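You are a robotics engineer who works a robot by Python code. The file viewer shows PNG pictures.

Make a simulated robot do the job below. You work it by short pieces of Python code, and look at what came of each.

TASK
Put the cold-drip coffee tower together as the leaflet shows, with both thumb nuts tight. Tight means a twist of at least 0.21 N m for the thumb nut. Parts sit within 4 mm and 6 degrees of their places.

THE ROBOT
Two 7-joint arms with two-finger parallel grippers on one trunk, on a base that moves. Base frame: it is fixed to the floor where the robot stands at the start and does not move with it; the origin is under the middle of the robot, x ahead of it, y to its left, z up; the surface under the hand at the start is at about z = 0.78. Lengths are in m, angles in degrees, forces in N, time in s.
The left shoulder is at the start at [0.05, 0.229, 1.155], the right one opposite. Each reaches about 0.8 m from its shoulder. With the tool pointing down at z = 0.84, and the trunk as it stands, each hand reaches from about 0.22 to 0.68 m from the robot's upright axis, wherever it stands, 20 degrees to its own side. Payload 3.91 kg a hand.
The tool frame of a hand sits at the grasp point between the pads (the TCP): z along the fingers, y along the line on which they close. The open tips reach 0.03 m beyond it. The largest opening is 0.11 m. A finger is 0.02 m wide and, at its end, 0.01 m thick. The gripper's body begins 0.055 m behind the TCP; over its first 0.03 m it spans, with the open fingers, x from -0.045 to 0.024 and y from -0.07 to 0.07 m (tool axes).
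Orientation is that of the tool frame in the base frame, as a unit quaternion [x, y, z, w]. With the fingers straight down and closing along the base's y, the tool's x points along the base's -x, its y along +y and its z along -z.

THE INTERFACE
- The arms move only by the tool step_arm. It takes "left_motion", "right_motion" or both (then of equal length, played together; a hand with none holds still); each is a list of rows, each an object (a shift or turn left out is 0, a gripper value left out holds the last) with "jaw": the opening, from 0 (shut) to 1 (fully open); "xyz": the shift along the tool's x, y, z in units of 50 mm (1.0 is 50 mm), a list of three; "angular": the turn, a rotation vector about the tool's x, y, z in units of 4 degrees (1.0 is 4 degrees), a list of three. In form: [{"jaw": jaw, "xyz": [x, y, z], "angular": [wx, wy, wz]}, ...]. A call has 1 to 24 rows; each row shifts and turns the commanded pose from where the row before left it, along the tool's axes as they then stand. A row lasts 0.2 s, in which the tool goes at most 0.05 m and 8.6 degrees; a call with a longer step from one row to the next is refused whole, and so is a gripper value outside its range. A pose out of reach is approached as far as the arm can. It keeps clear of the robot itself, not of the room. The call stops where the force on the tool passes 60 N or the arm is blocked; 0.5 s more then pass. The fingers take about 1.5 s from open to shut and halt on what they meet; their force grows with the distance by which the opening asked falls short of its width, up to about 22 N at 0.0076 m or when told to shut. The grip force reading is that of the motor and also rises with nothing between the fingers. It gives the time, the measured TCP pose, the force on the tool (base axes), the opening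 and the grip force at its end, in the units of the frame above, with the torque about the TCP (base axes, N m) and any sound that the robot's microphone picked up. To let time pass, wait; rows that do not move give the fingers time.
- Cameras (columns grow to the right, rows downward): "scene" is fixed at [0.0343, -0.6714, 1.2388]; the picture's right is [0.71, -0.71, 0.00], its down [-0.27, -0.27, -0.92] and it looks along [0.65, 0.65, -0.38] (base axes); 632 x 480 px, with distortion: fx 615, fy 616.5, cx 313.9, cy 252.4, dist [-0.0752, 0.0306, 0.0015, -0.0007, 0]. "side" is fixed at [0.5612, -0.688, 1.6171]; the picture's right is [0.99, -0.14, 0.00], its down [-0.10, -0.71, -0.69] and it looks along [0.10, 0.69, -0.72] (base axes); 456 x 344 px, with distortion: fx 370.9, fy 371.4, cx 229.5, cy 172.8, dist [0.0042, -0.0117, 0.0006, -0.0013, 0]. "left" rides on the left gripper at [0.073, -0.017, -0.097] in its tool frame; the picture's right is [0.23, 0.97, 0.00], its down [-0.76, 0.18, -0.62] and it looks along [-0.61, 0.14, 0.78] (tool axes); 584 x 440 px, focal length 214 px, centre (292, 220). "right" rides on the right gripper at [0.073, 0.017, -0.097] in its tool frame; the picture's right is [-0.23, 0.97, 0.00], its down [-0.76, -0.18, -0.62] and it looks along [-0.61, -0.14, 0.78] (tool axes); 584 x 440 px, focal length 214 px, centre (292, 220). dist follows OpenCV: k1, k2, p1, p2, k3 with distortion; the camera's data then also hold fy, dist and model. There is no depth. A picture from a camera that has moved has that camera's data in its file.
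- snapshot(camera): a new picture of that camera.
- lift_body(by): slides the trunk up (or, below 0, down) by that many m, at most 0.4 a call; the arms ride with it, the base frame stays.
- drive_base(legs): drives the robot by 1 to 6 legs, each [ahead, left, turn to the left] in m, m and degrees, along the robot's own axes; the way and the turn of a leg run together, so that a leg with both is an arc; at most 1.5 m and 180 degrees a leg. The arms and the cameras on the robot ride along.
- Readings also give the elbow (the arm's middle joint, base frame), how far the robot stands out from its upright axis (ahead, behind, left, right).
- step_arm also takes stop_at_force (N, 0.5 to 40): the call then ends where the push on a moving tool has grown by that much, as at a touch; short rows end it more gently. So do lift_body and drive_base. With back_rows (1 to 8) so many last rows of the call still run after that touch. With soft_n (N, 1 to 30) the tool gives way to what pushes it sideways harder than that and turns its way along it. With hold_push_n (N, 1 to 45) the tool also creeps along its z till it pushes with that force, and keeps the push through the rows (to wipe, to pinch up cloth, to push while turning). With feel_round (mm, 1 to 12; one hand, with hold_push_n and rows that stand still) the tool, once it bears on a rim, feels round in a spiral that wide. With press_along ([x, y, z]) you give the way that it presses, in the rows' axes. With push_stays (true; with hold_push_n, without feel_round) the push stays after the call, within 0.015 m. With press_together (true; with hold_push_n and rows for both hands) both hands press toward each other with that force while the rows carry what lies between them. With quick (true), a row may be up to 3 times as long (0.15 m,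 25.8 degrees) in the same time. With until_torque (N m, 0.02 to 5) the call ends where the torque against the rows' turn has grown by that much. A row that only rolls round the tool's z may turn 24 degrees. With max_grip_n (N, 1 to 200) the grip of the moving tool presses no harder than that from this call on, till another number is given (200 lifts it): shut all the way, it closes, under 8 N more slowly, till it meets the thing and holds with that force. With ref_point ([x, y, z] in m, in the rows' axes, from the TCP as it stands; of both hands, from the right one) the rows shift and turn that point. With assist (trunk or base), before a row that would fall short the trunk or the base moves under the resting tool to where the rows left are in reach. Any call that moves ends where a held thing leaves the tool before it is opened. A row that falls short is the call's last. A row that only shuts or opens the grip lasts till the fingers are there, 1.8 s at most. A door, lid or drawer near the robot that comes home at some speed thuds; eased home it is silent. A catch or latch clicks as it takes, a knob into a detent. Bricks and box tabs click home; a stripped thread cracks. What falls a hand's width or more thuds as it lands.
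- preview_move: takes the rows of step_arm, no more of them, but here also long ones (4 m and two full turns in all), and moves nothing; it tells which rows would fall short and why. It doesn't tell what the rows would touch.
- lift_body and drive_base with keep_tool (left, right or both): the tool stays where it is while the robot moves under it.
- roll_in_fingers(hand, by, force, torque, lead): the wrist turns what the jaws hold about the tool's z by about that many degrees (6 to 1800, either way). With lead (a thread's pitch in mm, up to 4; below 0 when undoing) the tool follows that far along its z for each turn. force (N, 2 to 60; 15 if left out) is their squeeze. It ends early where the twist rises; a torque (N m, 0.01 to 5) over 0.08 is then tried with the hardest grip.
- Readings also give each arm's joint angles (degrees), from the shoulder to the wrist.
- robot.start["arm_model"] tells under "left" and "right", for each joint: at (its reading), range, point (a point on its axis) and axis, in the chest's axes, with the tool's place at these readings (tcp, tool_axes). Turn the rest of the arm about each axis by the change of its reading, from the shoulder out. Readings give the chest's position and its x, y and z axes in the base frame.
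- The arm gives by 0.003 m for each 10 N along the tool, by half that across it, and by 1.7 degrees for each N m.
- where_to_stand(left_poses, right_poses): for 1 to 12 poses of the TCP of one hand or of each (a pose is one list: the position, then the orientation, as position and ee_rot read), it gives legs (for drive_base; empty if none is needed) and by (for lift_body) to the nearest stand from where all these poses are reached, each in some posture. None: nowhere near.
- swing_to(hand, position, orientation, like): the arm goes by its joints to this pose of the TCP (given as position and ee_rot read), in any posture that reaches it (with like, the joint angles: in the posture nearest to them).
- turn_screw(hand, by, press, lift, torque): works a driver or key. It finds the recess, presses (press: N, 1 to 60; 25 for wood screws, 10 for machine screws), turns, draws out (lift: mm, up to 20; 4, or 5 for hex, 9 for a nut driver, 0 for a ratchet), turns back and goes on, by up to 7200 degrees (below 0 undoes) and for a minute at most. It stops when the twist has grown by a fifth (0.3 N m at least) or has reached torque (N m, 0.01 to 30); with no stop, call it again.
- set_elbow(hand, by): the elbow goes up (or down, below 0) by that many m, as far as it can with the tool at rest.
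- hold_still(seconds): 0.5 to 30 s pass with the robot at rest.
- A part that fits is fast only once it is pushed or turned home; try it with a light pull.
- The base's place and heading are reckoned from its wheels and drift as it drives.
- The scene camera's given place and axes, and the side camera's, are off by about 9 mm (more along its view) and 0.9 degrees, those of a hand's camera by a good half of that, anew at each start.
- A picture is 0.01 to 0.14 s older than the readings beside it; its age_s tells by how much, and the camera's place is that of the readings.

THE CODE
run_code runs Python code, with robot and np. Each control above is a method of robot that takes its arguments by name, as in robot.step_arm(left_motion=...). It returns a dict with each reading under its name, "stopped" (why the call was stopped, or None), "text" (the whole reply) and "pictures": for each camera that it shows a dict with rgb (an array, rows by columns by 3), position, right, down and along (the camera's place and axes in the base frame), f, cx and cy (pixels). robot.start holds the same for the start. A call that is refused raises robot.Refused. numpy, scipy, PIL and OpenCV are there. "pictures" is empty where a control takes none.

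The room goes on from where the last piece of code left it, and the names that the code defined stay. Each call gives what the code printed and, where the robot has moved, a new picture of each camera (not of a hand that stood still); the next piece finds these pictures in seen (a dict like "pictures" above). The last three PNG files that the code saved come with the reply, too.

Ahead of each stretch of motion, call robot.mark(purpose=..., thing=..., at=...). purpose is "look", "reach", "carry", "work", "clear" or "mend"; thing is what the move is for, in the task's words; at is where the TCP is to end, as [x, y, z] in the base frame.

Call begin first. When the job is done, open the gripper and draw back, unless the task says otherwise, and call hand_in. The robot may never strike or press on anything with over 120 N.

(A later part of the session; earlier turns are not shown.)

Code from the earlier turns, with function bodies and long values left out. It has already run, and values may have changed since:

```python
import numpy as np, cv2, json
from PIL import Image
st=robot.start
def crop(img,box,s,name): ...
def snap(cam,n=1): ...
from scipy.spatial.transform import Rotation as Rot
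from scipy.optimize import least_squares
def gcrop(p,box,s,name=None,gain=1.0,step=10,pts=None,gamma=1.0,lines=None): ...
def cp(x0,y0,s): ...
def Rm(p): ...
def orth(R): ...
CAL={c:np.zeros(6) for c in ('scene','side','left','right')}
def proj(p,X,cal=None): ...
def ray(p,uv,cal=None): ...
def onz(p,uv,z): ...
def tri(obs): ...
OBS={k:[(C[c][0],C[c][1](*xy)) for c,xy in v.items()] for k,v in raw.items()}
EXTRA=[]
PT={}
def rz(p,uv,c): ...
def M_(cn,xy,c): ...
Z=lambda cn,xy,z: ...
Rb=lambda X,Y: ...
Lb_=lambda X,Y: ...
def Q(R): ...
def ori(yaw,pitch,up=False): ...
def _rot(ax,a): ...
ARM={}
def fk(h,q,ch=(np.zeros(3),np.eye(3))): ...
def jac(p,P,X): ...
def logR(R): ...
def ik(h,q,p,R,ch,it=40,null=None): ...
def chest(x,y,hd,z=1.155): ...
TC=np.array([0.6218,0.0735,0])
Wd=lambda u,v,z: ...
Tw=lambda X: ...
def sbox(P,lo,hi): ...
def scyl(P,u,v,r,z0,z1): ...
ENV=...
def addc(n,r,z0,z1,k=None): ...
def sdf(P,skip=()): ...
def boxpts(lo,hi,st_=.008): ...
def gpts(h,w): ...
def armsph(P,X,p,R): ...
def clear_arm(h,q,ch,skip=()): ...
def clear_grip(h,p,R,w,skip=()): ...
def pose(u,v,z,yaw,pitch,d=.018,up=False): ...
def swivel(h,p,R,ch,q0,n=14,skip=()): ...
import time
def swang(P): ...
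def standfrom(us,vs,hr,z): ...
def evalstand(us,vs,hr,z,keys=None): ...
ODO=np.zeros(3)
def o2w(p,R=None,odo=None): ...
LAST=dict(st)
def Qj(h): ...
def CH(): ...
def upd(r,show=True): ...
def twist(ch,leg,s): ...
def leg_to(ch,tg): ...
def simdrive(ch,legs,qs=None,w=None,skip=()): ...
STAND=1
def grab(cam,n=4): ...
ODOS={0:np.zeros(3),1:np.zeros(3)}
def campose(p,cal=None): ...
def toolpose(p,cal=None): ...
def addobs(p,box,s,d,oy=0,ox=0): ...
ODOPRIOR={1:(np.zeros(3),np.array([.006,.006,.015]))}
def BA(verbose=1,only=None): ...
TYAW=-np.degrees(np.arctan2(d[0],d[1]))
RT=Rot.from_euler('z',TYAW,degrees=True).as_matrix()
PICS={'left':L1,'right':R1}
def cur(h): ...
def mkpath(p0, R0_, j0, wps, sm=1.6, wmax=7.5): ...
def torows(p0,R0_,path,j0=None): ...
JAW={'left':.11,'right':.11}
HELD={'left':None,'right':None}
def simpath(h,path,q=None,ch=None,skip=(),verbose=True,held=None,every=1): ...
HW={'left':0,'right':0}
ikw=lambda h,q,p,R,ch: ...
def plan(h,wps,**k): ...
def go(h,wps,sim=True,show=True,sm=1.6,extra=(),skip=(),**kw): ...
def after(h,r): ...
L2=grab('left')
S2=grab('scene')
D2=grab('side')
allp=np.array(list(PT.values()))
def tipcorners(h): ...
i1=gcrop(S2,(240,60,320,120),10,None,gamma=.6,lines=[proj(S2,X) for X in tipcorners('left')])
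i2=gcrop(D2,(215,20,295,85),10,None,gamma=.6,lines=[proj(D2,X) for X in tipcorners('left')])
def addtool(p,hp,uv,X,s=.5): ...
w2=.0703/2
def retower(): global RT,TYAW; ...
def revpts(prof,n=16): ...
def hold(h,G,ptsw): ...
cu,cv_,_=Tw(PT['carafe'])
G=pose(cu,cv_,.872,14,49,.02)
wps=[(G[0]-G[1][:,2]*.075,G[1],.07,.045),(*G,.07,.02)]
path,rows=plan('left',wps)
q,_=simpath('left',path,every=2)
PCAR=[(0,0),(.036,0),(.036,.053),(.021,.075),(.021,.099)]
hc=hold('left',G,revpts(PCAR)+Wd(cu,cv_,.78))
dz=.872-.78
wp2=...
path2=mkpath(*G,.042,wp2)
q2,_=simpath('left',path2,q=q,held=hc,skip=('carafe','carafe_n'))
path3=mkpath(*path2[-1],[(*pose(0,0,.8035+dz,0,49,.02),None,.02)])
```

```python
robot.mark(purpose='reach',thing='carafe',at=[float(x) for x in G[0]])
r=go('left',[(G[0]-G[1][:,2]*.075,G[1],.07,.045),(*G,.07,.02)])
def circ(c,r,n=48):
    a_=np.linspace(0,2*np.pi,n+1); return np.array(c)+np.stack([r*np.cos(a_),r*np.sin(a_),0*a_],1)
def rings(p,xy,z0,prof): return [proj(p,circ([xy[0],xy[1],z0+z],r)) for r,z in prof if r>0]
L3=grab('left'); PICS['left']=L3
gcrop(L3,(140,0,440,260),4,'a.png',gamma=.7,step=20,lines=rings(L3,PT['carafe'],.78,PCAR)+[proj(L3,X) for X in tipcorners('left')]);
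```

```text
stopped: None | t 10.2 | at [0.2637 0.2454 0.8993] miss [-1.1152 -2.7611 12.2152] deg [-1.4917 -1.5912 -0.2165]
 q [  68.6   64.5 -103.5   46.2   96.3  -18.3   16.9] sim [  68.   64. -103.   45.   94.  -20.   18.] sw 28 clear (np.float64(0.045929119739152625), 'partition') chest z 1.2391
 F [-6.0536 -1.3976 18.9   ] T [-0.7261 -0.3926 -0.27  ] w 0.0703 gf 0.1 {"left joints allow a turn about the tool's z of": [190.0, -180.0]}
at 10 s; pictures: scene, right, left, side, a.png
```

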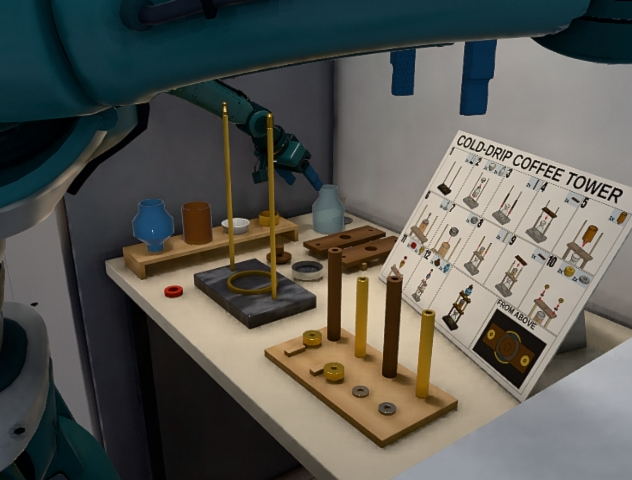

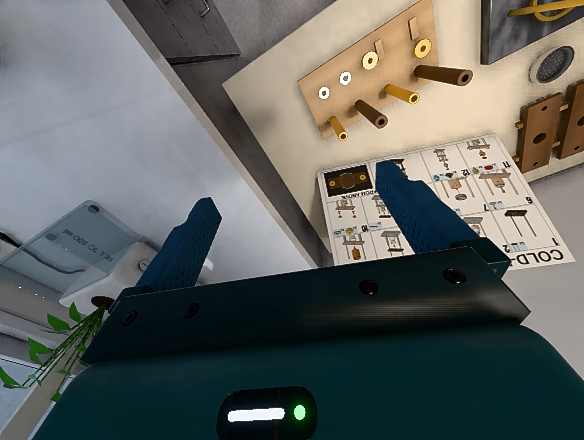

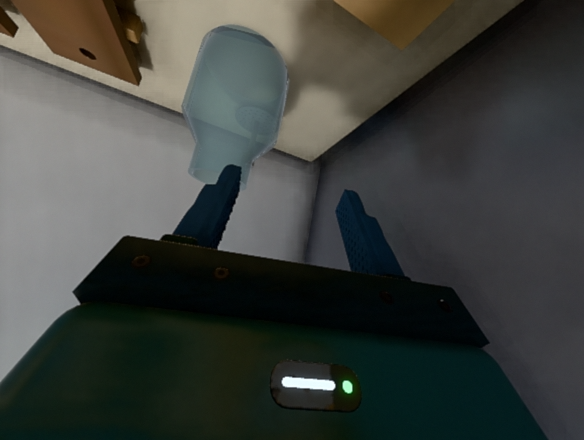

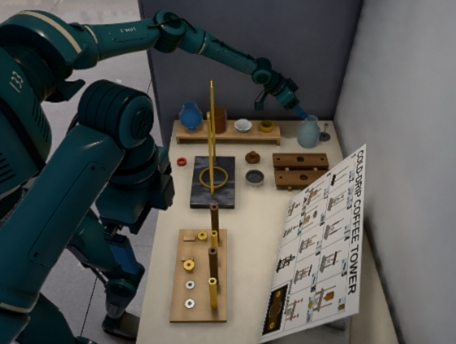

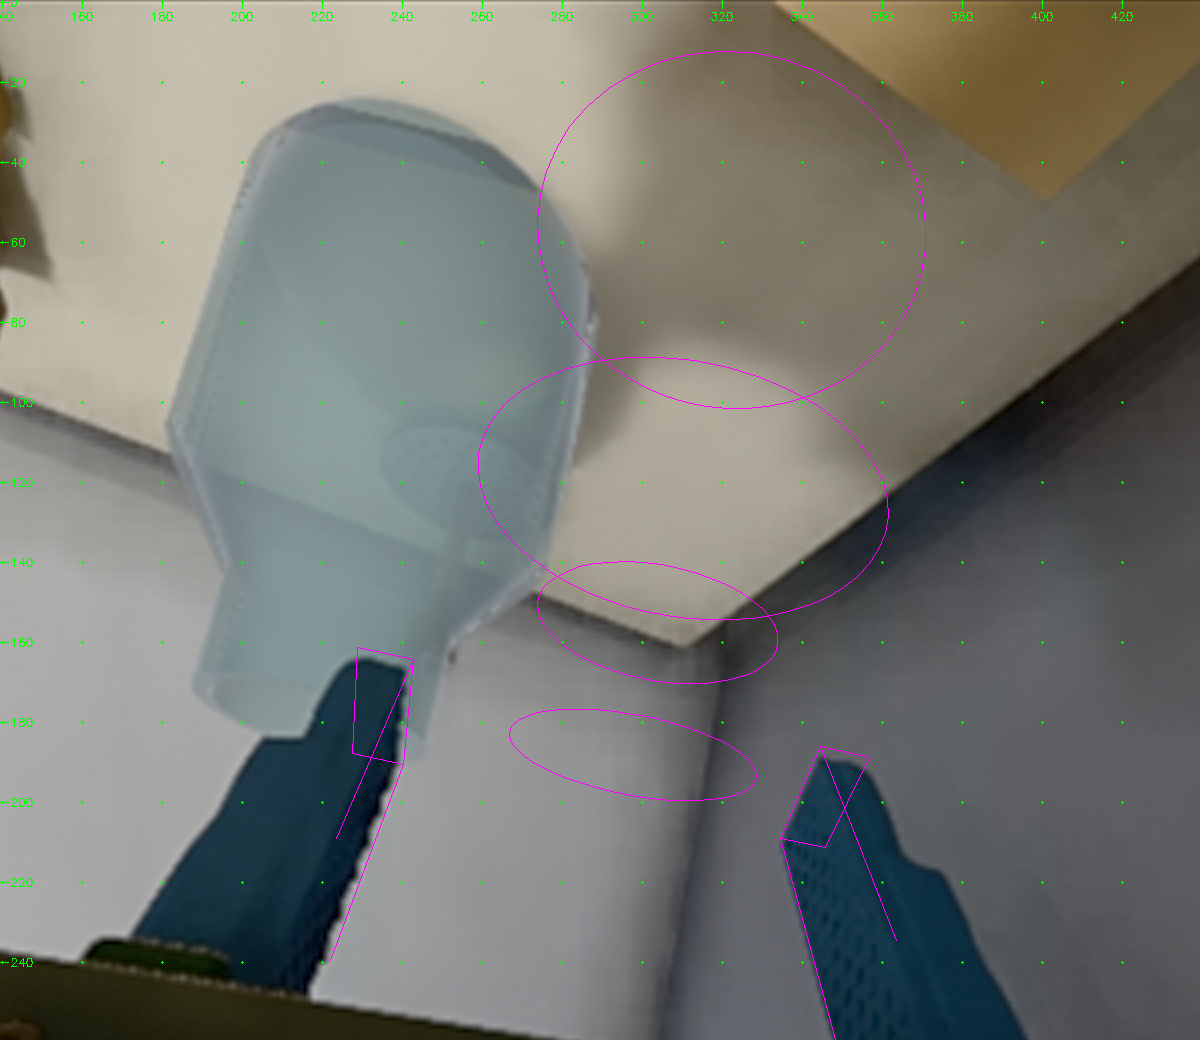

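```python
print(r['text'])
S3=grab('scene'); D3=grab('side')
t,R=toolpose(L3)
# silhouette-based guess
c1=tri([(S3,(329,188)),(D3,(311,118))]); print(Tw(c1))
i1=gcrop(S3,(280,160,370,250),9,None,gamma=.7,lines=rings(S3,c1,.78,PCAR)); i2=gcrop(D3,(280,90,345,155),810/65,None,gamma=.7,lines=rings(D3,c1,.78,PCAR))
Image.fromarray(np.hstack([i1,i2[:810]])).save('a.png')
i1=gcrop(S3,(280,160,370,250),9,None,gamma=.7); i2=gcrop(D3,(280,90,345,155),810/65,None,gamma=.7)
Image.fromarray(np.hstack([i1,i2[:810]])).save('b.png')
gcrop(L3,(140,0,440,260),4,'c.png',gamma=.7,step=20,lines=rings(L3,c1,.78,PCAR),pts=proj(L3,np.array(list(PT.values()))));
```

```text
time_s: 10.2
left_position: [0.9203, 0.2785, 0.8986]
left_ee_rot: [-0.047, 0.931, 0.003, 0.361]
left_force: [-6.2, -0.4, 18.9]
left_ft_torque: [-0.78, -0.27, -0.27]
left_gripper_width: 0.0703
left_gripper_force: 0.1
left_joint angles: [68.6, 64.5, -103.5, 46.2, 96.3, -18.3, 16.9]
left_elbow: [0.5326, 0.266, 1.1843]
right_position: [0.4933, -0.3605, 1.1987]
right_ee_rot: [0.207, 0.978, 0.0, 0.0]
right_force: [0.3, 0.4, 0.8]
right_ft_torque: [0.03, -0.02, -0.02]
right_gripper_width: 0.1099
right_gripper_force: 0.2
right_joint angles: [96.4, 27.0, -70.3, 102.3, -79.0, 110.7, -101.7]
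right_elbow: [0.3174, -0.5776, 1.2768]
left joints allow a turn about the tool's z of: [190.0, -180.0]
trunk travel left (down, up): [-0.457, 0.046]
robot x, y, heading: [0.1587, -0.1126, -23.7]
stands out: [0.584, 0.295, 0.726, 0.42]
chest position: [0.1538, -0.1198, 1.2391]
chest axes: [[0.9147, -0.404, 0.0025], [0.404, 0.9147, 0.0023], [-0.0032, -0.0011, 1.0]]
[0.3115 0.2005 0.8761]
at 10 s; pictures: a.png, b.png, c.png
```

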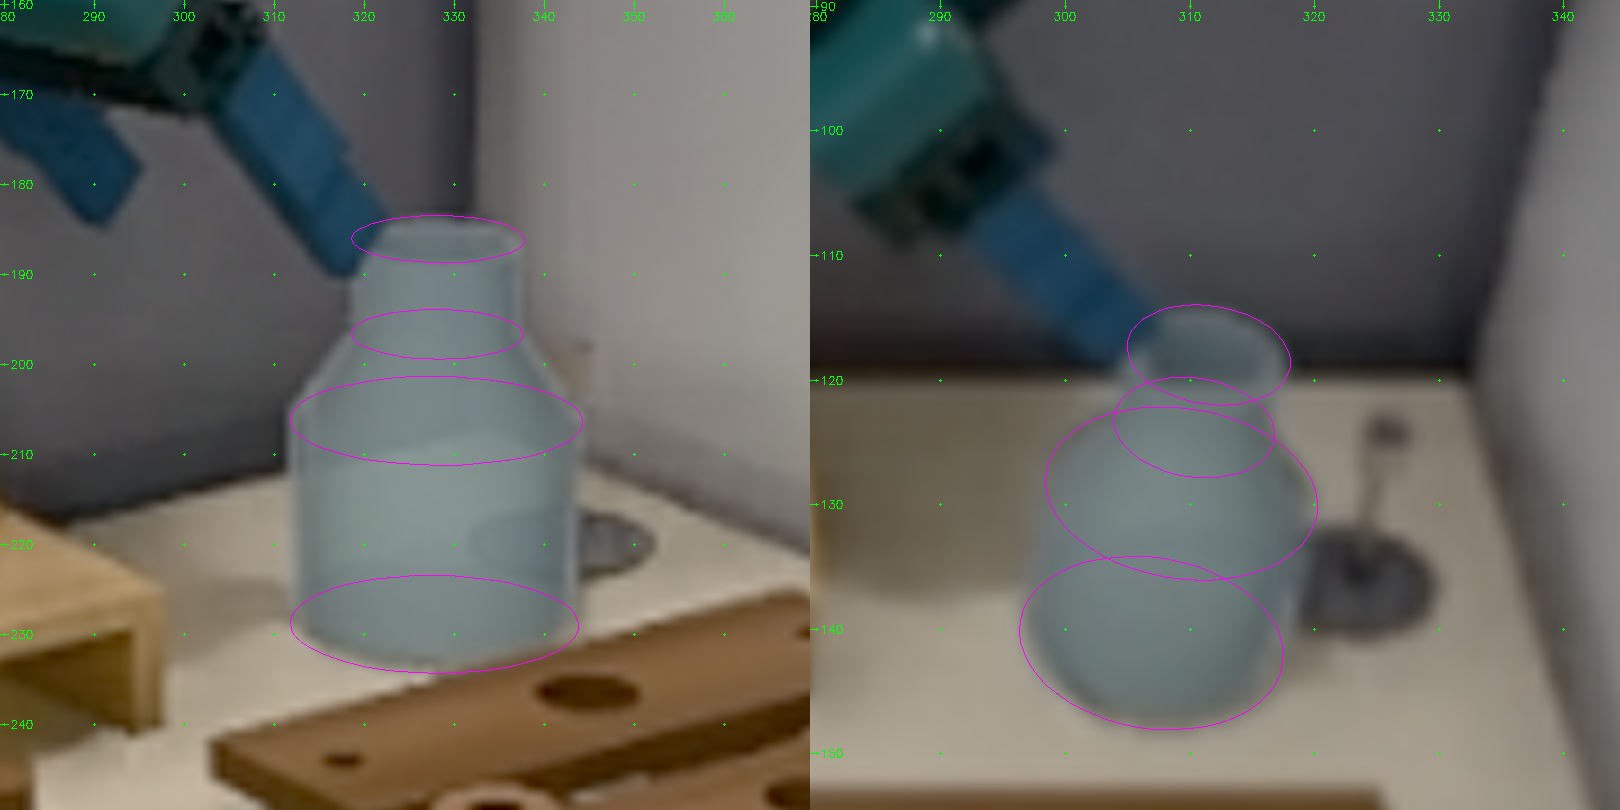

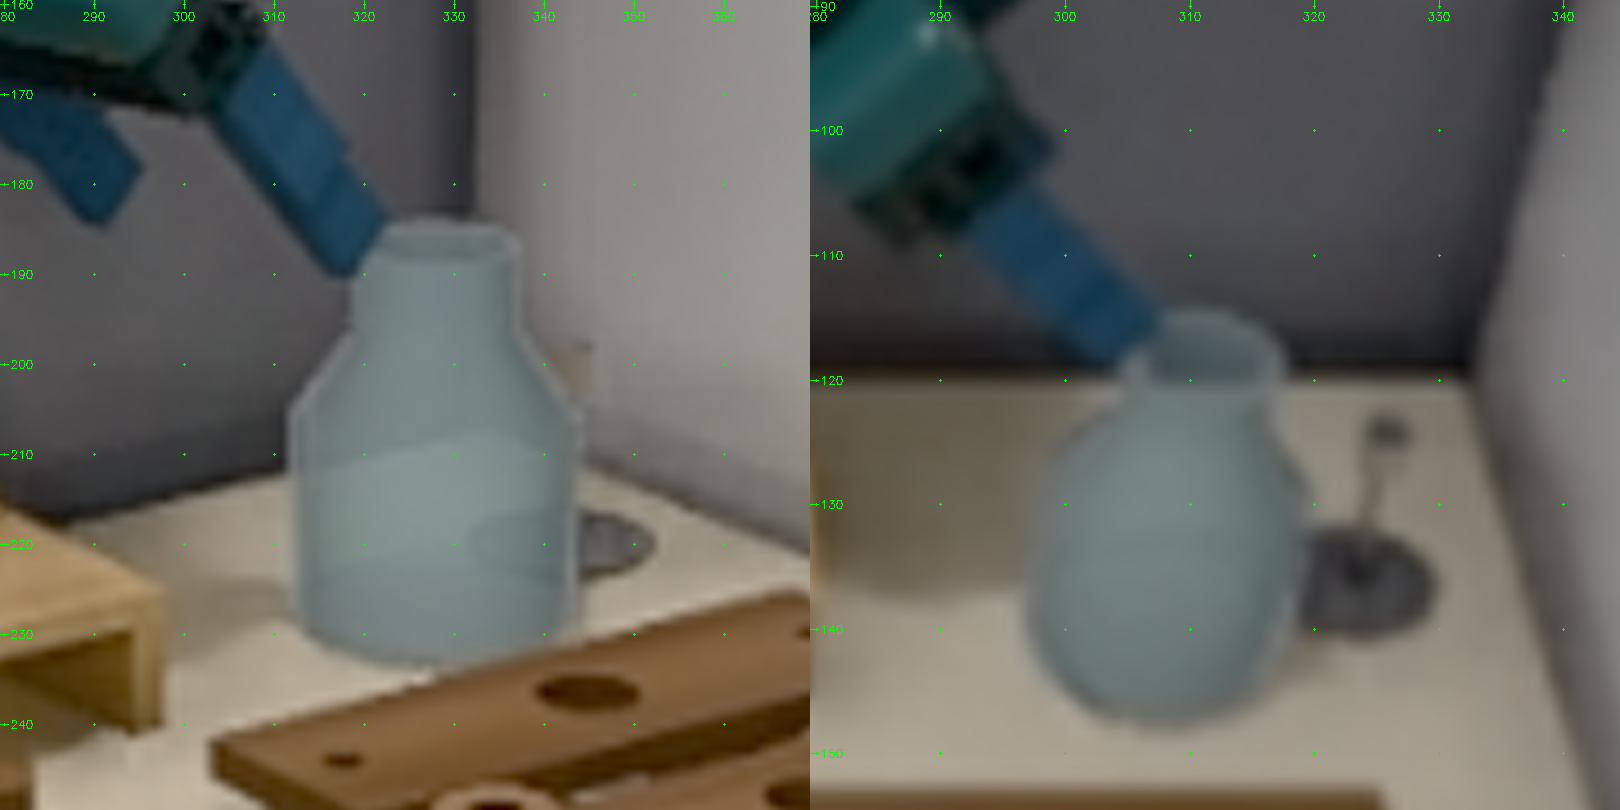

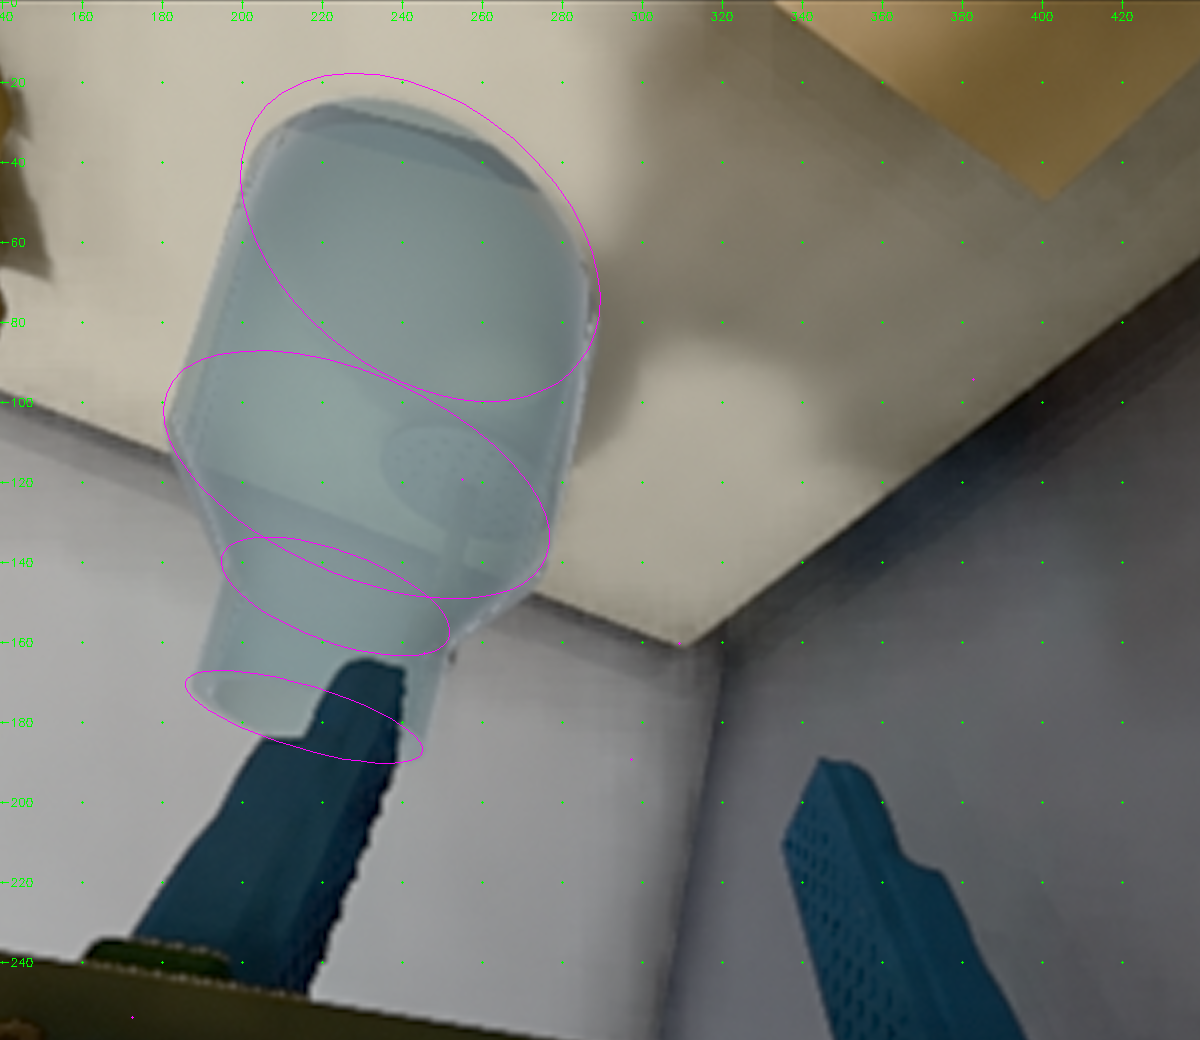

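```python
PT['carafe_new']=np.r_[c1[:2],.879]; OBS.pop('carafe_new',None)
cu,cv_,_=Tw(PT['carafe_new']); cu+=.0005
ENV['carafe']=('c',cu,cv_,.037,.78,.842); ENV['carafe_n']=('c',cu,cv_,.022,.84,.879)
Gold=G
for yw in(0,8):
    G=pose(cu,cv_,.872,yw,47,.02)
    wps=[(Gold[0]+RT@[-.010,-.002,.032],Gold[1],None,.015),(G[0]-G[1][:,2]*.055,G[1],None,.02),(*G,None,.02)]
    path=mkpath(*Gold,.07,wps); simpath('left',path)
```

```text
1 [0.263 0.248 0.891] [  68   63 -104   44   96  -20   17] sw  28 el [-0.12  0.16  1.18] arm 0.048 partition body 0.025 partition fing -0.004 carafe_n   
 2 [0.26  0.247 0.904] [  71   66 -106   48   91  -21   22] sw  27 el [-0.12  0.17  1.19] arm 0.049 partition body 0.026 partition fing 0.004 carafe_n   
 3 [0.256 0.243 0.916] [  74   68 -107   53   88  -22   24] sw  26 el [-0.13  0.18  1.2 ] arm 0.051 partition body 0.029 partition fing 0.014 carafe_n   
 4 [0.257 0.228 0.922] [  74   69 -106   56   90  -21   18] sw  25 el [-0.13  0.19  1.2 ] arm 0.056 partition body 0.042 partition fing 0.021 carafe_n   
 5 [0.26  0.209 0.925] [  73   69 -104   57   95  -20    8] sw  23 el [-0.14  0.19  1.2 ] arm 0.062 partition body 0.059 partition fing 0.029 carafe_n   
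 6 [0.269 0.201 0.918] [  70   67 -101   54  102  -20   -1] sw  22 el [-0.13  0.18  1.19] arm 0.064 partition body 0.066 partition fing 0.026 carafe_n   
 7 [0.282 0.201 0.904] [ 66  62 -96  45 110 -21 -10] sw  21 el [-0.12  0.16  1.17] arm 0.058 rodL body 0.067 partition fing 0.015 carafe_n   
 8 [0.294 0.201 0.891] [ 63  57 -91  36 116 -22 -20] sw  18 el [-0.1   0.14  1.16] arm 0.040 rodL body 0.061 carafe_n fing 0.013 carafe_n   
 9 [0.298 0.201 0.887] [ 62  55 -88  32 118 -24 -24] sw  17 el [-0.1   0.13  1.15] arm 0.032 rodL body 0.055 carafe_n fing 0.013 carafe_n   
 1 [0.264 0.248 0.891] [  68   63 -104   44   96  -20   17] sw  28 el [-0.12  0.16  1.18] arm 0.048 partition body 0.025 partition fing -0.004 carafe_n   
 2 [0.26  0.247 0.903] [  71   65 -106   48   92  -21   21] sw  27 el [-0.12  0.17  1.19] arm 0.048 partition body 0.026 partition fing 0.003 carafe_n   
 3 [0.256 0.245 0.915] [  74   68 -107   52   88  -22   25] sw  27 el [-0.13  0.18  1.2 ] arm 0.051 partition body 0.028 partition fing 0.013 carafe_n   
 4 [0.257 0.233 0.921] [  75   69 -108   56   83  -22   29] sw  26 el [-0.13  0.18  1.2 ] arm 0.060 partition body 0.040 partition fing 0.018 carafe_n   
 5 [0.259 0.215 0.924] [  77   69 -108   59   79  -22   32] sw  25 el [-0.13  0.18  1.2 ] arm 0.072 rodL body 0.057 partition fing 0.023 carafe_n   
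 6 [0.262 0.199 0.925] [  77   69 -109   61   76  -21   34] sw  25 el [-0.13  0.18  1.2 ] arm 0.065 rodL body 0.072 partition fing 0.030 carafe_n   
 7 [0.271 0.195 0.916] [  75   66 -108   57   80  -20   31] sw  26 el [-0.12  0.17  1.2 ] arm 0.059 rodL body 0.075 partition fing 0.024 carafe_n   
 8 [0.284 0.197 0.903] [  72   62 -107   49   89  -18   22] sw  26 el [-0.11  0.16  1.18] arm 0.048 rodL body 0.074 partition fing 0.014 carafe_n   
 9 [0.295 0.198 0.891] [  68   57 -102   41   98  -19   11] sw  25 el [-0.1   0.14  1.17] arm 0.034 rodL body 0.061 carafe_n fing 0.013 carafe_n   
10 [0.299 0.199 0.887] [  67   56 -100   37  102  -19    6] sw  24 el [-0.09  0.13  1.16] arm 0.028 rodL body 0.055 carafe_n fing 0.013 carafe_n
at 10 s; pictures: none, as the robot has not moved
```

```python
def go(h,wps,sm=1.6,extra=(),skip=(),start=None,**kw):
    p0,R0_=start or cur(h); path=mkpath(p0,R0_,JAW[h],wps,sm=sm); rows=torows(p0,R0_,path,JAW[h])+list(extra)
    assert len(rows)<=24,len(rows)
    q,w=simpath(h,path,verbose=False,skip=skip)
    r=robot.step_arm(**{h+'_motion':rows},**kw); upd(r,False); JAW[h]=path[-1][2]
    for e in extra:
        if 'jaw' in e: JAW[h]=e['jaw']*.11
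    rep(h,r,path[-1],q); return r
def rep(h,r,tgt=None,q=None):
    after(h,r); p,R=cur(h)
    print('stopped:',r['stopped'],'| t',r['time_s'],'| at',Tw(p),*(('miss',np.round((Tw(p)-Tw(tgt[0]))*1000,1),'deg',np.round(np.degrees(logR(R@tgt[1].T)),2)) if tgt else ()))
    ca=clear_arm(h,Qj(h),CH())
    print(' q',Qj(h),'sim',None if q is None else np.round(q),'sw',round(swang(fk(h,Qj(h),CH())[2])),'clear %.3f %s'%ca,'chest z',LAST['chest position'][2])
    print(' F',np.round(np.array(r[h+'_force'])@RT,1),'T',np.round(np.array(r[h+'_ft_torque'])@RT,2),'w',r[h+'_gripper_width'],'gf',r[h+'_gripper_force'],{k:v for k,v in r.items() if k not in st and 'allow' not in k})
G=pose(cu,cv_,.872,3,47,.02)
robot.mark(purpose='mend',thing='carafe',at=[float(x) for x in G[0]-G[1][:,2]*.05])
r=go('left',[(Gold[0]+RT@[-.010,-.002,.032],Gold[1],None,.015),(G[0]-G[1][:,2]*.05,G[1],None,.02)],start=Gold)
L4=grab('left'); PICS['left']=L4; S4=grab('scene')
gcrop(L4,(140,0,440,260),4,'a.png',gamma=.7,step=20,lines=rings(L4,PT['carafe_new'],.78,PCAR));
```

```text
stopped: None | t 12.0 | at [0.2647 0.1968 0.9224] miss [ 0.3 -1.2 -0.8] deg [-0.11 -0.12 -0.09]
 q [  76.1   68.9 -107.9   59.2   89.7  -18.6   16.4] sim [  74.   69. -105.   58.   91.  -19.   15.] sw 25 clear 0.071 rodL chest z 1.2405
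 F [-0.6  0.1  0.7] T [ 0.01 -0.02  0.  ] w 0.0703 gf 0.1 {}
at 12 s; pictures: scene, left, side, a.png
```

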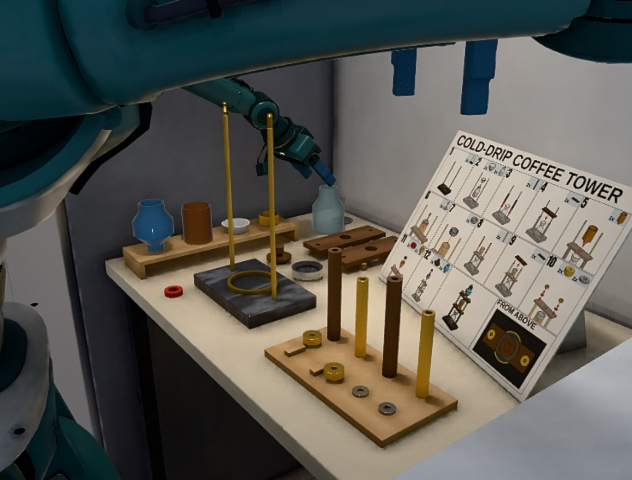

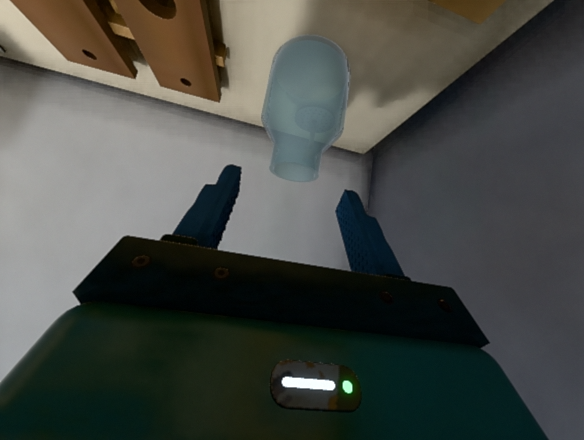

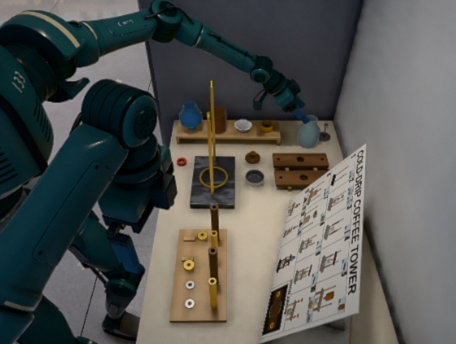

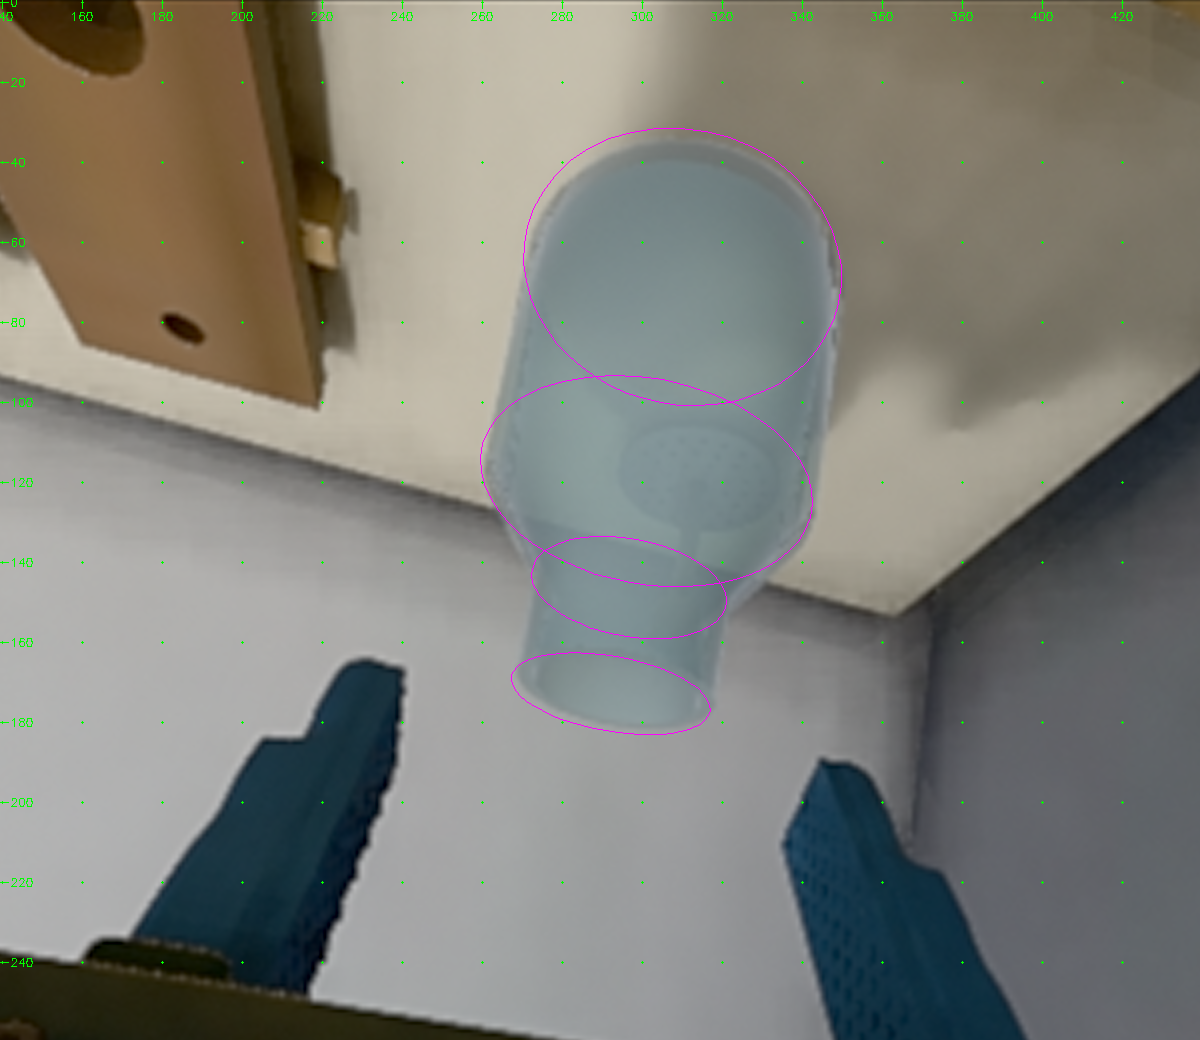

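```python
robot.mark(purpose='reach',thing='carafe',at=[float(x) for x in G[0]])
r=go('left',[(*G,.06,.018)],extra=[{'jaw':0.0}],max_grip_n=16)
HW['left']=r['left_gripper_width']
```

```text
stopped: None | t 15.0 | at [0.2975 0.1999 0.8878] miss [-0.9  0.1  1.1] deg [-0.18  0.   -0.22]
 q [ 64.2  56.8 -94.2  36.9 111.7 -20.7 -11.4] sim [ 64.  56. -95.  36. 113. -20. -12.] sw 21 clear 0.037 rodL chest z 1.2405
 F [-0.6 -0.5  0.7] T [ 0.01 -0.02 -0.01] w 0.0417 gf 13.2 {}
at 15 s; pictures: scene, left, side
```

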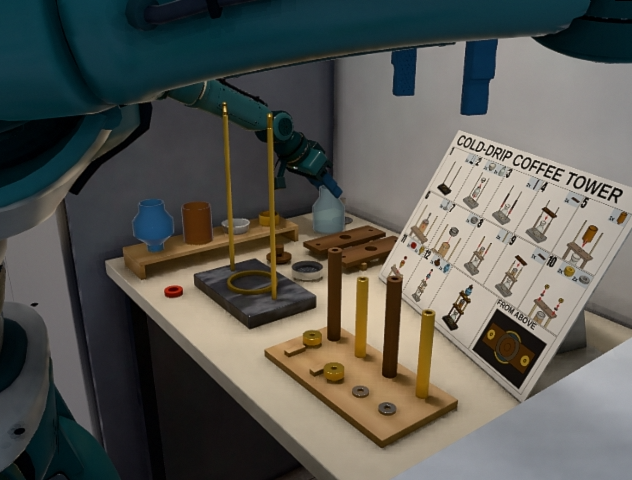

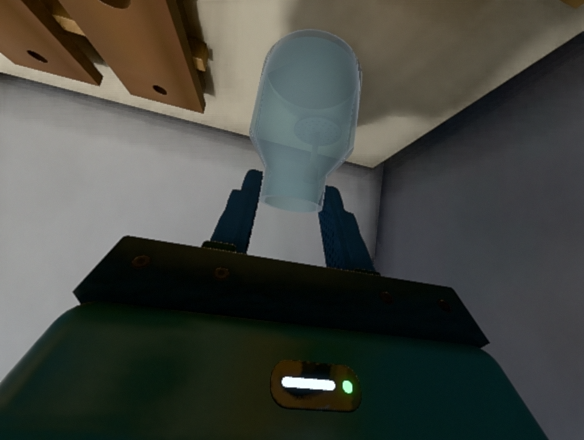

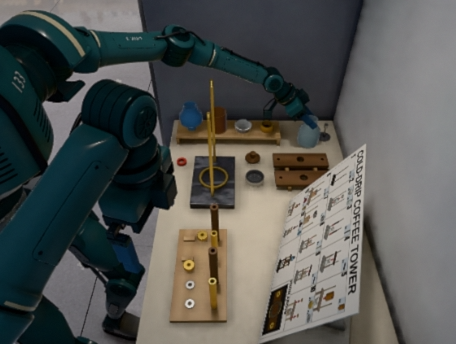

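```python
for k in('carafe','carafe_n'): ENV.pop(k)
Gc=cur('left'); hc=hold('left',Gc,revpts(PCAR)+Wd(cu,cv_,.78)); HELD['left']=hc
def chain(h,q,ch,poses,skip=(),step=.04,log=None,tag=''):
    # straight segments between poses; returns q, worst arm clearance, worst joint margin, worst IK error
    lo,hi=ARM[h]['rng'].T; p0,R0_,_,_=fk(h,q,ch); wc=(1,''); wm=(999,0); we=0
    for p,R in poses:
        dr=logR(R@R0_.T); n=int(max(np.linalg.norm(p-p0)/step,np.linalg.norm(dr)/.2))+1
        for i in range(1,n+1):
            for s in(i-.5,i): q,e=ik(h,q,p0+(p-p0)*s/n,cv2.Rodrigues(dr*s/n)[0]@R0_,ch,8)
            we=max(we,e); wc=min(wc,clear_arm(h,q,ch,skip)); m=np.minimum(q-lo,hi-q); wm=min(wm,(m.min(),int(m.argmin())+1))
        p0,R0_=p,R
    if log is not None: log.append('%s[%d %s|%d j%d%s|sw%d]'%(tag,wc[0]*1000,wc[1][:4],wm[0],wm[1],'|E%d'%(we*1000) if we>.002 else '',swang(fk(h,q,ch)[2])))
    return q,wc[0],wm[0],we
def keep(h,q,ch,tg,log=None,skip=()):
    p,R,_,_=fk(h,q,ch); leg=leg_to(ch,tg); lo,hi=ARM[h]['rng'].T; wc=(1,'');wm=(999,0);we=0
    for s in np.linspace(0,1,9)[1:]:
        c=twist(ch,leg,s); c=(c[0]+[0,0,(tg[0][2]-ch[0][2])*s],c[1]); q,e=ik(h,q,p,R,c,10); we=max(we,e); wc=min(wc,clear_arm(h,q,c,skip)); m=np.minimum(q-lo,hi-q); wm=min(wm,(m.min(),int(m.argmin())+1))
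    if log is not None: log.append('keep[%d %s|%d j%d%s]'%(wc[0]*1000,wc[1][:4],wm[0],wm[1],'|E%d'%(we*1000) if we>.002 else ''))
    return q
def base(u,v,hr,z): return Wd(u,v,z),Rot.from_euler('z',hr+TYAW,degrees=True).as_matrix()
PC=lambda u,v,z,y: pose(u,v,z,y,47,.02)
ch1=CH(); print(Tw(ch1[0]),np.degrees(logR(ch1[1]))[2]-TYAW)
log=[]; qa,*_=chain('left',Qj('left'),ch1,[PC(cu-.005,cv_,.91,3),PC(.2,.17,1.01,0)],log=log,tag='lift'); print(log)
def tryS2(u,v,hr,z):
    log=[]; tg=base(u,v,hr,z); q=keep('left',qa,ch1,tg,log)
    q,*_=chain('left',q,tg,[PC(0,.145,1.02,-5),PC(-.062,.1,.99,-10),PC(-.058,.035,.94,-5),PC(0,0,.925,0),PC(0,0,.895,0)],log=log,tag='car')
    q,*_=chain('left',q,tg,[PC(-.06,0,.96,0),pose(-.07,.13,1.0,0,60),pose(.07,.19,.93,5,74),pose(.089,.219,.833,5,74)],log=log,tag='fpick',skip=())
    q,*_=chain('left',q,tg,[pose(.089,.219,.9,5,74),pose(.04,.16,.99,0,74),pose(-.055,.13,.99,0,74),pose(-.06,.02,.98,0,74),pose(0,0,.97,0,74),pose(0,0,.925,0,74)],log=log,tag='fpl')
    return ' '.join(log)
t0=time.time()
for u,v,hr in[(-.43,-.254,5),(-.46,-.25,5),(-.46,-.21,0),(-.48,-.24,0),(-.5,-.2,-5),(-.5,-.26,-5),(-.52,-.26,-15),(-.45,-.28,10),(-.48,-.25,12)]:
    tg=base(u,v,hr,1.24); print(u,v,hr,'Lsh',np.round(Tw(tg[0]+tg[1]@[.05,.229,0])[:2],2),'Rdist %.3f'%np.linalg.norm((tg[0]+tg[1]@[.05,-.229,0]-Wd(-.188,.044,0))[:2]),tryS2(u,v,hr,1.24))
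print(time.time()-t0)
```

```text
[-0.4325 -0.2629  1.2405] -15.194522013563363
['lift[23 part|38 j3|sw9]']
-0.43 -0.254 5 Lsh [-0.4  -0.02] Rdist 0.549 keep[17 part|41 j3] car[11 part|5 j4|sw13] fpick[10 part|1 j4|sw23] fpl[11 part|13 j4|sw13]
-0.46 -0.25 5 Lsh [-0.43 -0.02] Rdist 0.556 keep[20 part|41 j3] car[21 part|10 j4|sw11] fpick[20 part|6 j4|sw20] fpl[21 part|19 j4|sw12]
-0.46 -0.21 0 Lsh [-0.41  0.02] Rdist 0.532 keep[-3 part|41 j3] car[-20 part|4 j4|sw10] fpick[-19 part|2 j4|sw22] fpl[-20 part|14 j4|sw11]
-0.48 -0.24 0 Lsh [-0.43 -0.01] Rdist 0.567 keep[18 part|41 j3] car[14 part|10 j4|sw13] fpick[14 part|6 j4|sw23] fpl[15 part|19 j4|sw13]
-0.5 -0.2 -5 Lsh [-0.43  0.02] Rdist 0.554 keep[3 part|41 j3] car[-14 part|7 j4|sw12] fpick[-13 part|6 j4|sw23] fpl[-14 part|19 j4|sw12]
-0.5 -0.26 -5 Lsh [-0.43 -0.04] Rdist 0.606 keep[24 part|41 j3] car[37 part|12 j4|sw19] fpick[36 part|7 j4|sw28] fpl[33 rodL|20 j4|sw16]
-0.52 -0.26 -15 Lsh [-0.41 -0.05] Rdist 0.638 keep[26 part|41 j3] car[43 part|4 j3|sw28] fpick[43 cham|3 j3|sw38] fpl[33 rodL|17 j4|sw18]
-0.45 -0.28 10 Lsh [-0.44 -0.05] Rdist 0.568 keep[24 part|41 j3] car[50 part|14 j4|sw10] fpick[43 cham|9 j4|sw17] fpl[33 rodL|22 j4|sw12]
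-0.48 -0.25 12 Lsh [-0.48 -0.02] Rdist 0.544 keep[21 part|41 j3] car[42 part|19 j4|sw6] fpick[42 part|16 j4|sw12] fpl[32 rodL|30 j4|sw11]
1.8758103847503662
at 15 s; pictures: none, as the robot has not moved
```

```python
print(tryS2(-.465,-.26,11,1.24))
robot.mark(purpose='carry',thing='carafe',at=[float(x) for x in PC(0,0,.895,0)[0]])
r=go('left',[(*PC(cu-.006,cv_,.905,3),None,.018),(*PC(.2,.17,1.01,0),None,.04)])
def drive(tg,keep_tool=None,legs=None):
    global STAND
    ch=CH(); legs=legs or [leg_to(ch,tg)]; print('legs',legs)
    r=robot.drive_base(legs=legs,**({'keep_tool':keep_tool} if keep_tool else {})); upd(r,False)
    STAND+=1; ODOS[STAND]=ODO.copy(); ODOPRIOR[STAND]=(ODO.copy(),np.array([.008,.008,.015]))
    for h in ARM: after(h,r)
    ch=CH(); print('stopped:',r['stopped'],'base',Tw(ch[0]),'hr %.1f'%(np.degrees(logR(ch[1]))[2]-TYAW),{k:v for k,v in r.items() if k not in st and 'allow' not in k})
    for h in ARM: print(' ',h,Tw(cur(h)[0]),Qj(h),'clear %.3f %s'%clear_arm(h,Qj(h),ch),'w',r[h+'_gripper_width'])
    return r
if r['stopped'] is None and r['left_gripper_width']>.035:
    r=drive(base(-.465,-.26,11,1.24),'left')
```

```text
keep[22 part|41 j3] car[42 part|16 j4|sw7] fpick[42 part|12 j4|sw15] fpl[33 rodL|26 j4|sw11]
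stopped: None | t 17.2 | at [0.1885 0.1698 1.0245] miss [ 2.2 -0.2 -0.2] deg [ 0.55 -0.04  0.5 ]
 q [  88.    90.2 -101.6   93.1   67.4  -37.1   31.2] sim [  91.   90. -105.   93.   69.  -36.   30.] sw 10 clear 0.024 partition chest z 1.2405
 F [-0.3 -0.4 -1.5] T [0.01 0.04 0.  ] w 0.0417 gf 12.9 {}
legs [[-0.0329, 0.0016, 26.19]]
stopped: None base [-0.4639 -0.2599  1.2378] hr 10.0 {}
  left [0.195  0.1581 1.0248] [ 85.5  36.7 -96.7  55.8  82.6 -37.9  13.8] clear 0.068 rodL w 0.0417
  right [-0.0481 -0.2707  1.1979] [  96.7   26.9  -70.1  102.   -78.8  111.  -101.7] clear 0.156 self w 0.1099
at 21 s; pictures: scene, right, left, side
```

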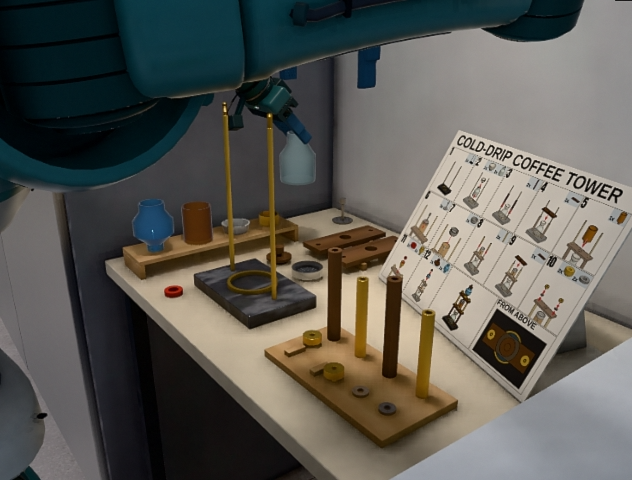

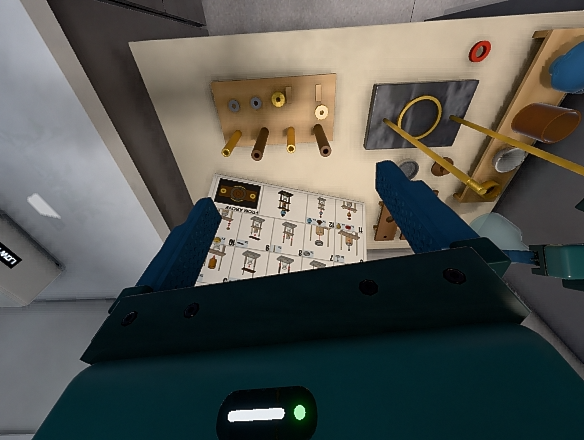

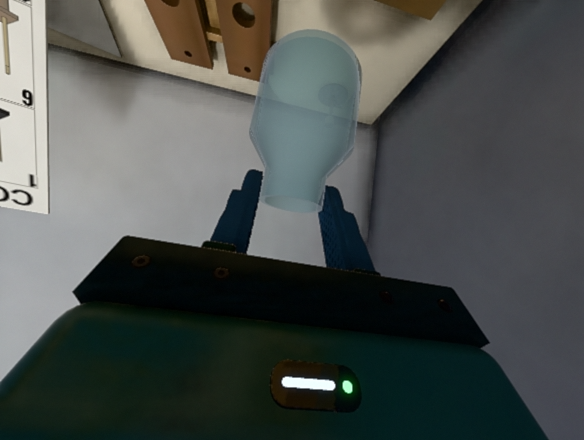

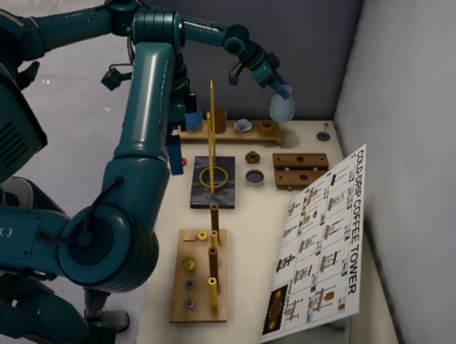

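```python
GONE={'carafe','carafe_new'}
def rays(p,UV):
    o,R=campose(p); K=np.array([[p['f'],0,p['cx']-.5],[0,p.get('fy',p['f']),p['cy']-.5],[0,0,1]])
    xy=cv2.undistortPoints(np.float64(UV).reshape(-1,1,2),K,np.float64(p.get('dist',np.zeros(5))))[:,0]
    return o,np.c_[xy,np.ones(len(xy))]@R.T
def img32(p): return p['f32'] if 'f32' in p else p['rgb'].astype(np.float32)
def match(p,k,rad=6,srch=9):
    X=PT[k]; o,R=campose(p)
    if (X-o)@R[:,2]<.05: return None
    uv=proj(p,X); H,W_=p['rgb'].shape[:2]
    if not(rad+2<uv[0]<W_-rad-3 and rad+2<uv[1]<H-rad-3): return None
    d=(X-o)/np.linalg.norm(X-o); best=None
    refs=sorted([(-(d@((X-campose(q)[0])/np.linalg.norm(X-campose(q)[0]))),i) for i,(q,_) in enumerate(OBS[k]) if q is not p])[:3]
    up=3; g=np.arange(-rad*up,rad*up+1)/up; U=np.stack(np.meshgrid(uv[0]+g,uv[1]+g),-1); o,D=rays(p,U); Xp=o+D*((X[2]-o[2])/D[:,2])[:,None]
    g2=np.arange(-(rad+srch)*up,(rad+srch)*up+1)/up; U2=np.stack(np.meshgrid(uv[0]+g2,uv[1]+g2),-1).astype(np.float32); I=cv2.remap(img32(p),U2[...,0],U2[...,1],cv2.INTER_CUBIC,borderMode=cv2.BORDER_REPLICATE)
    for _,i in refs:
        q,uq=OBS[k][i]; m=(proj(q,Xp)+(np.array(uq)-proj(q,X))).reshape(len(g),len(g),2).astype(np.float32)
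        T=cv2.remap(img32(q),m[...,0],m[...,1],cv2.INTER_CUBIC,borderMode=cv2.BORDER_REPLICATE)
        S=cv2.matchTemplate(I,T,cv2.TM_CCOEFF_NORMED); _,mx,_,(x,y)=cv2.minMaxLoc(S)
        if 0<x<S.shape[1]-1 and 0<y<S.shape[0]-1 and (best is None or mx>best[0]):
            sx=.5*(S[y,x-1]-S[y,x+1])/(S[y,x-1]-2*mx+S[y,x+1]); sy=.5*(S[y-1,x]-S[y+1,x])/(S[y-1,x]-2*mx+S[y+1,x])
            best=(mx,uv+(np.array([x+sx,y+sy])-srch*up)/up)
    return best
def localize(pics,add=True,thr=.85,srch=9,free=True,skipk=('rodL','rodR','ftop')):
    M=[(p,k,m[1]) for p in pics for k in OBS if k not in GONE and k not in skipk for m in [match(p,k,srch=srch)] if m and m[0]>thr]
    s=STAND
    def res(x,M):
        V=dict(CAL); V[('odo',s)]=x[:3]
        for i,p in enumerate(pics): V[('pic',id(p))]=x[3+6*i:9+6*i]
        return np.concatenate([(proj(p,PT[k],V)-uv)/.6 for p,k,uv in M]+[(x[:3]-ODOS[s])/(np.array([.01,.01,.02]) if free else np.array([.0003,.0003,.0005]))]+[x[3+6*i:9+6*i]/np.array([.0007]*3+[.0015]*3) for i in range(len(pics))])
    x=np.r_[ODOS[s],np.zeros(6*len(pics))]
    for it in range(2):
        x=least_squares(res,x,args=(M,),loss='cauchy' if it==0 else 'soft_l1',x_scale=.001,f_scale=2).x; e=res(x,M)[:2*len(M)].reshape(-1,2)*.6
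        if it==0: print('rejected',[(m[1],np.round(d,1).tolist()) for m,d in zip(M,e) if np.abs(d).max()>1.5]); M=[m for m,d in zip(M,e) if np.abs(d).max()<=1.5]
    old=ODOS[s].copy(); ODOS[s]=x[:3]; ODO[:]=x[:3]
    for i,p in enumerate(pics): p['err']=x[3+6*i:9+6*i]
    c=np.array(LAST['chest position']); tc=np.r_[TC[:2],0]
    print('used',len(M),[m[1] for m in M],'rms %.2f'%np.sqrt((e**2).mean()),'shift at tower mm',np.round((o2w(tc)-o2w(tc,odo=old))@RT*1000,1),'deg %.2f'%np.degrees(x[2]-old[2]),'pic err',[np.round(p['err'][:3]*1000,1) for p in pics])
    if add:
        for p,k,uv in M: OBS[k].append((p,uv))
    return M
L5=grab('left'); R5=grab('right'); PICS.update(left=L5,right=R5)
M=localize([L5,R5])
gcrop(R5,(200,20,584,250),3.6,'a.png',gamma=.8,step=0,pts=proj(R5,np.array([PT[k] for k in OBS if k not in GONE])),lines=rings(R5,TC,.8035,[(.0365,.003),(.0445,.003)]));
```

```text
rejected [('Ac', [-0.7, 4.3]), ('tFR', [0.5, 1.6]), ('bFR', [-2.3, 1.2]), ('bBR', [1.9, 0.1]), ('funnel', [-2.6, 0.8])]
used 11 ['A2', 'TBL', 'B2', 'br1', 'br2', 'nut1', 'bFL', 'bBL', 'gasket', 'rodLb', 'B2'] rms 0.36 shift at tower mm [0.4 4.1 0. ] deg 0.45 pic err [array([-0.2,  0. ,  0.1]), array([ 0.3, -0. , -0.3])]
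at 21 s; pictures: a.png
```

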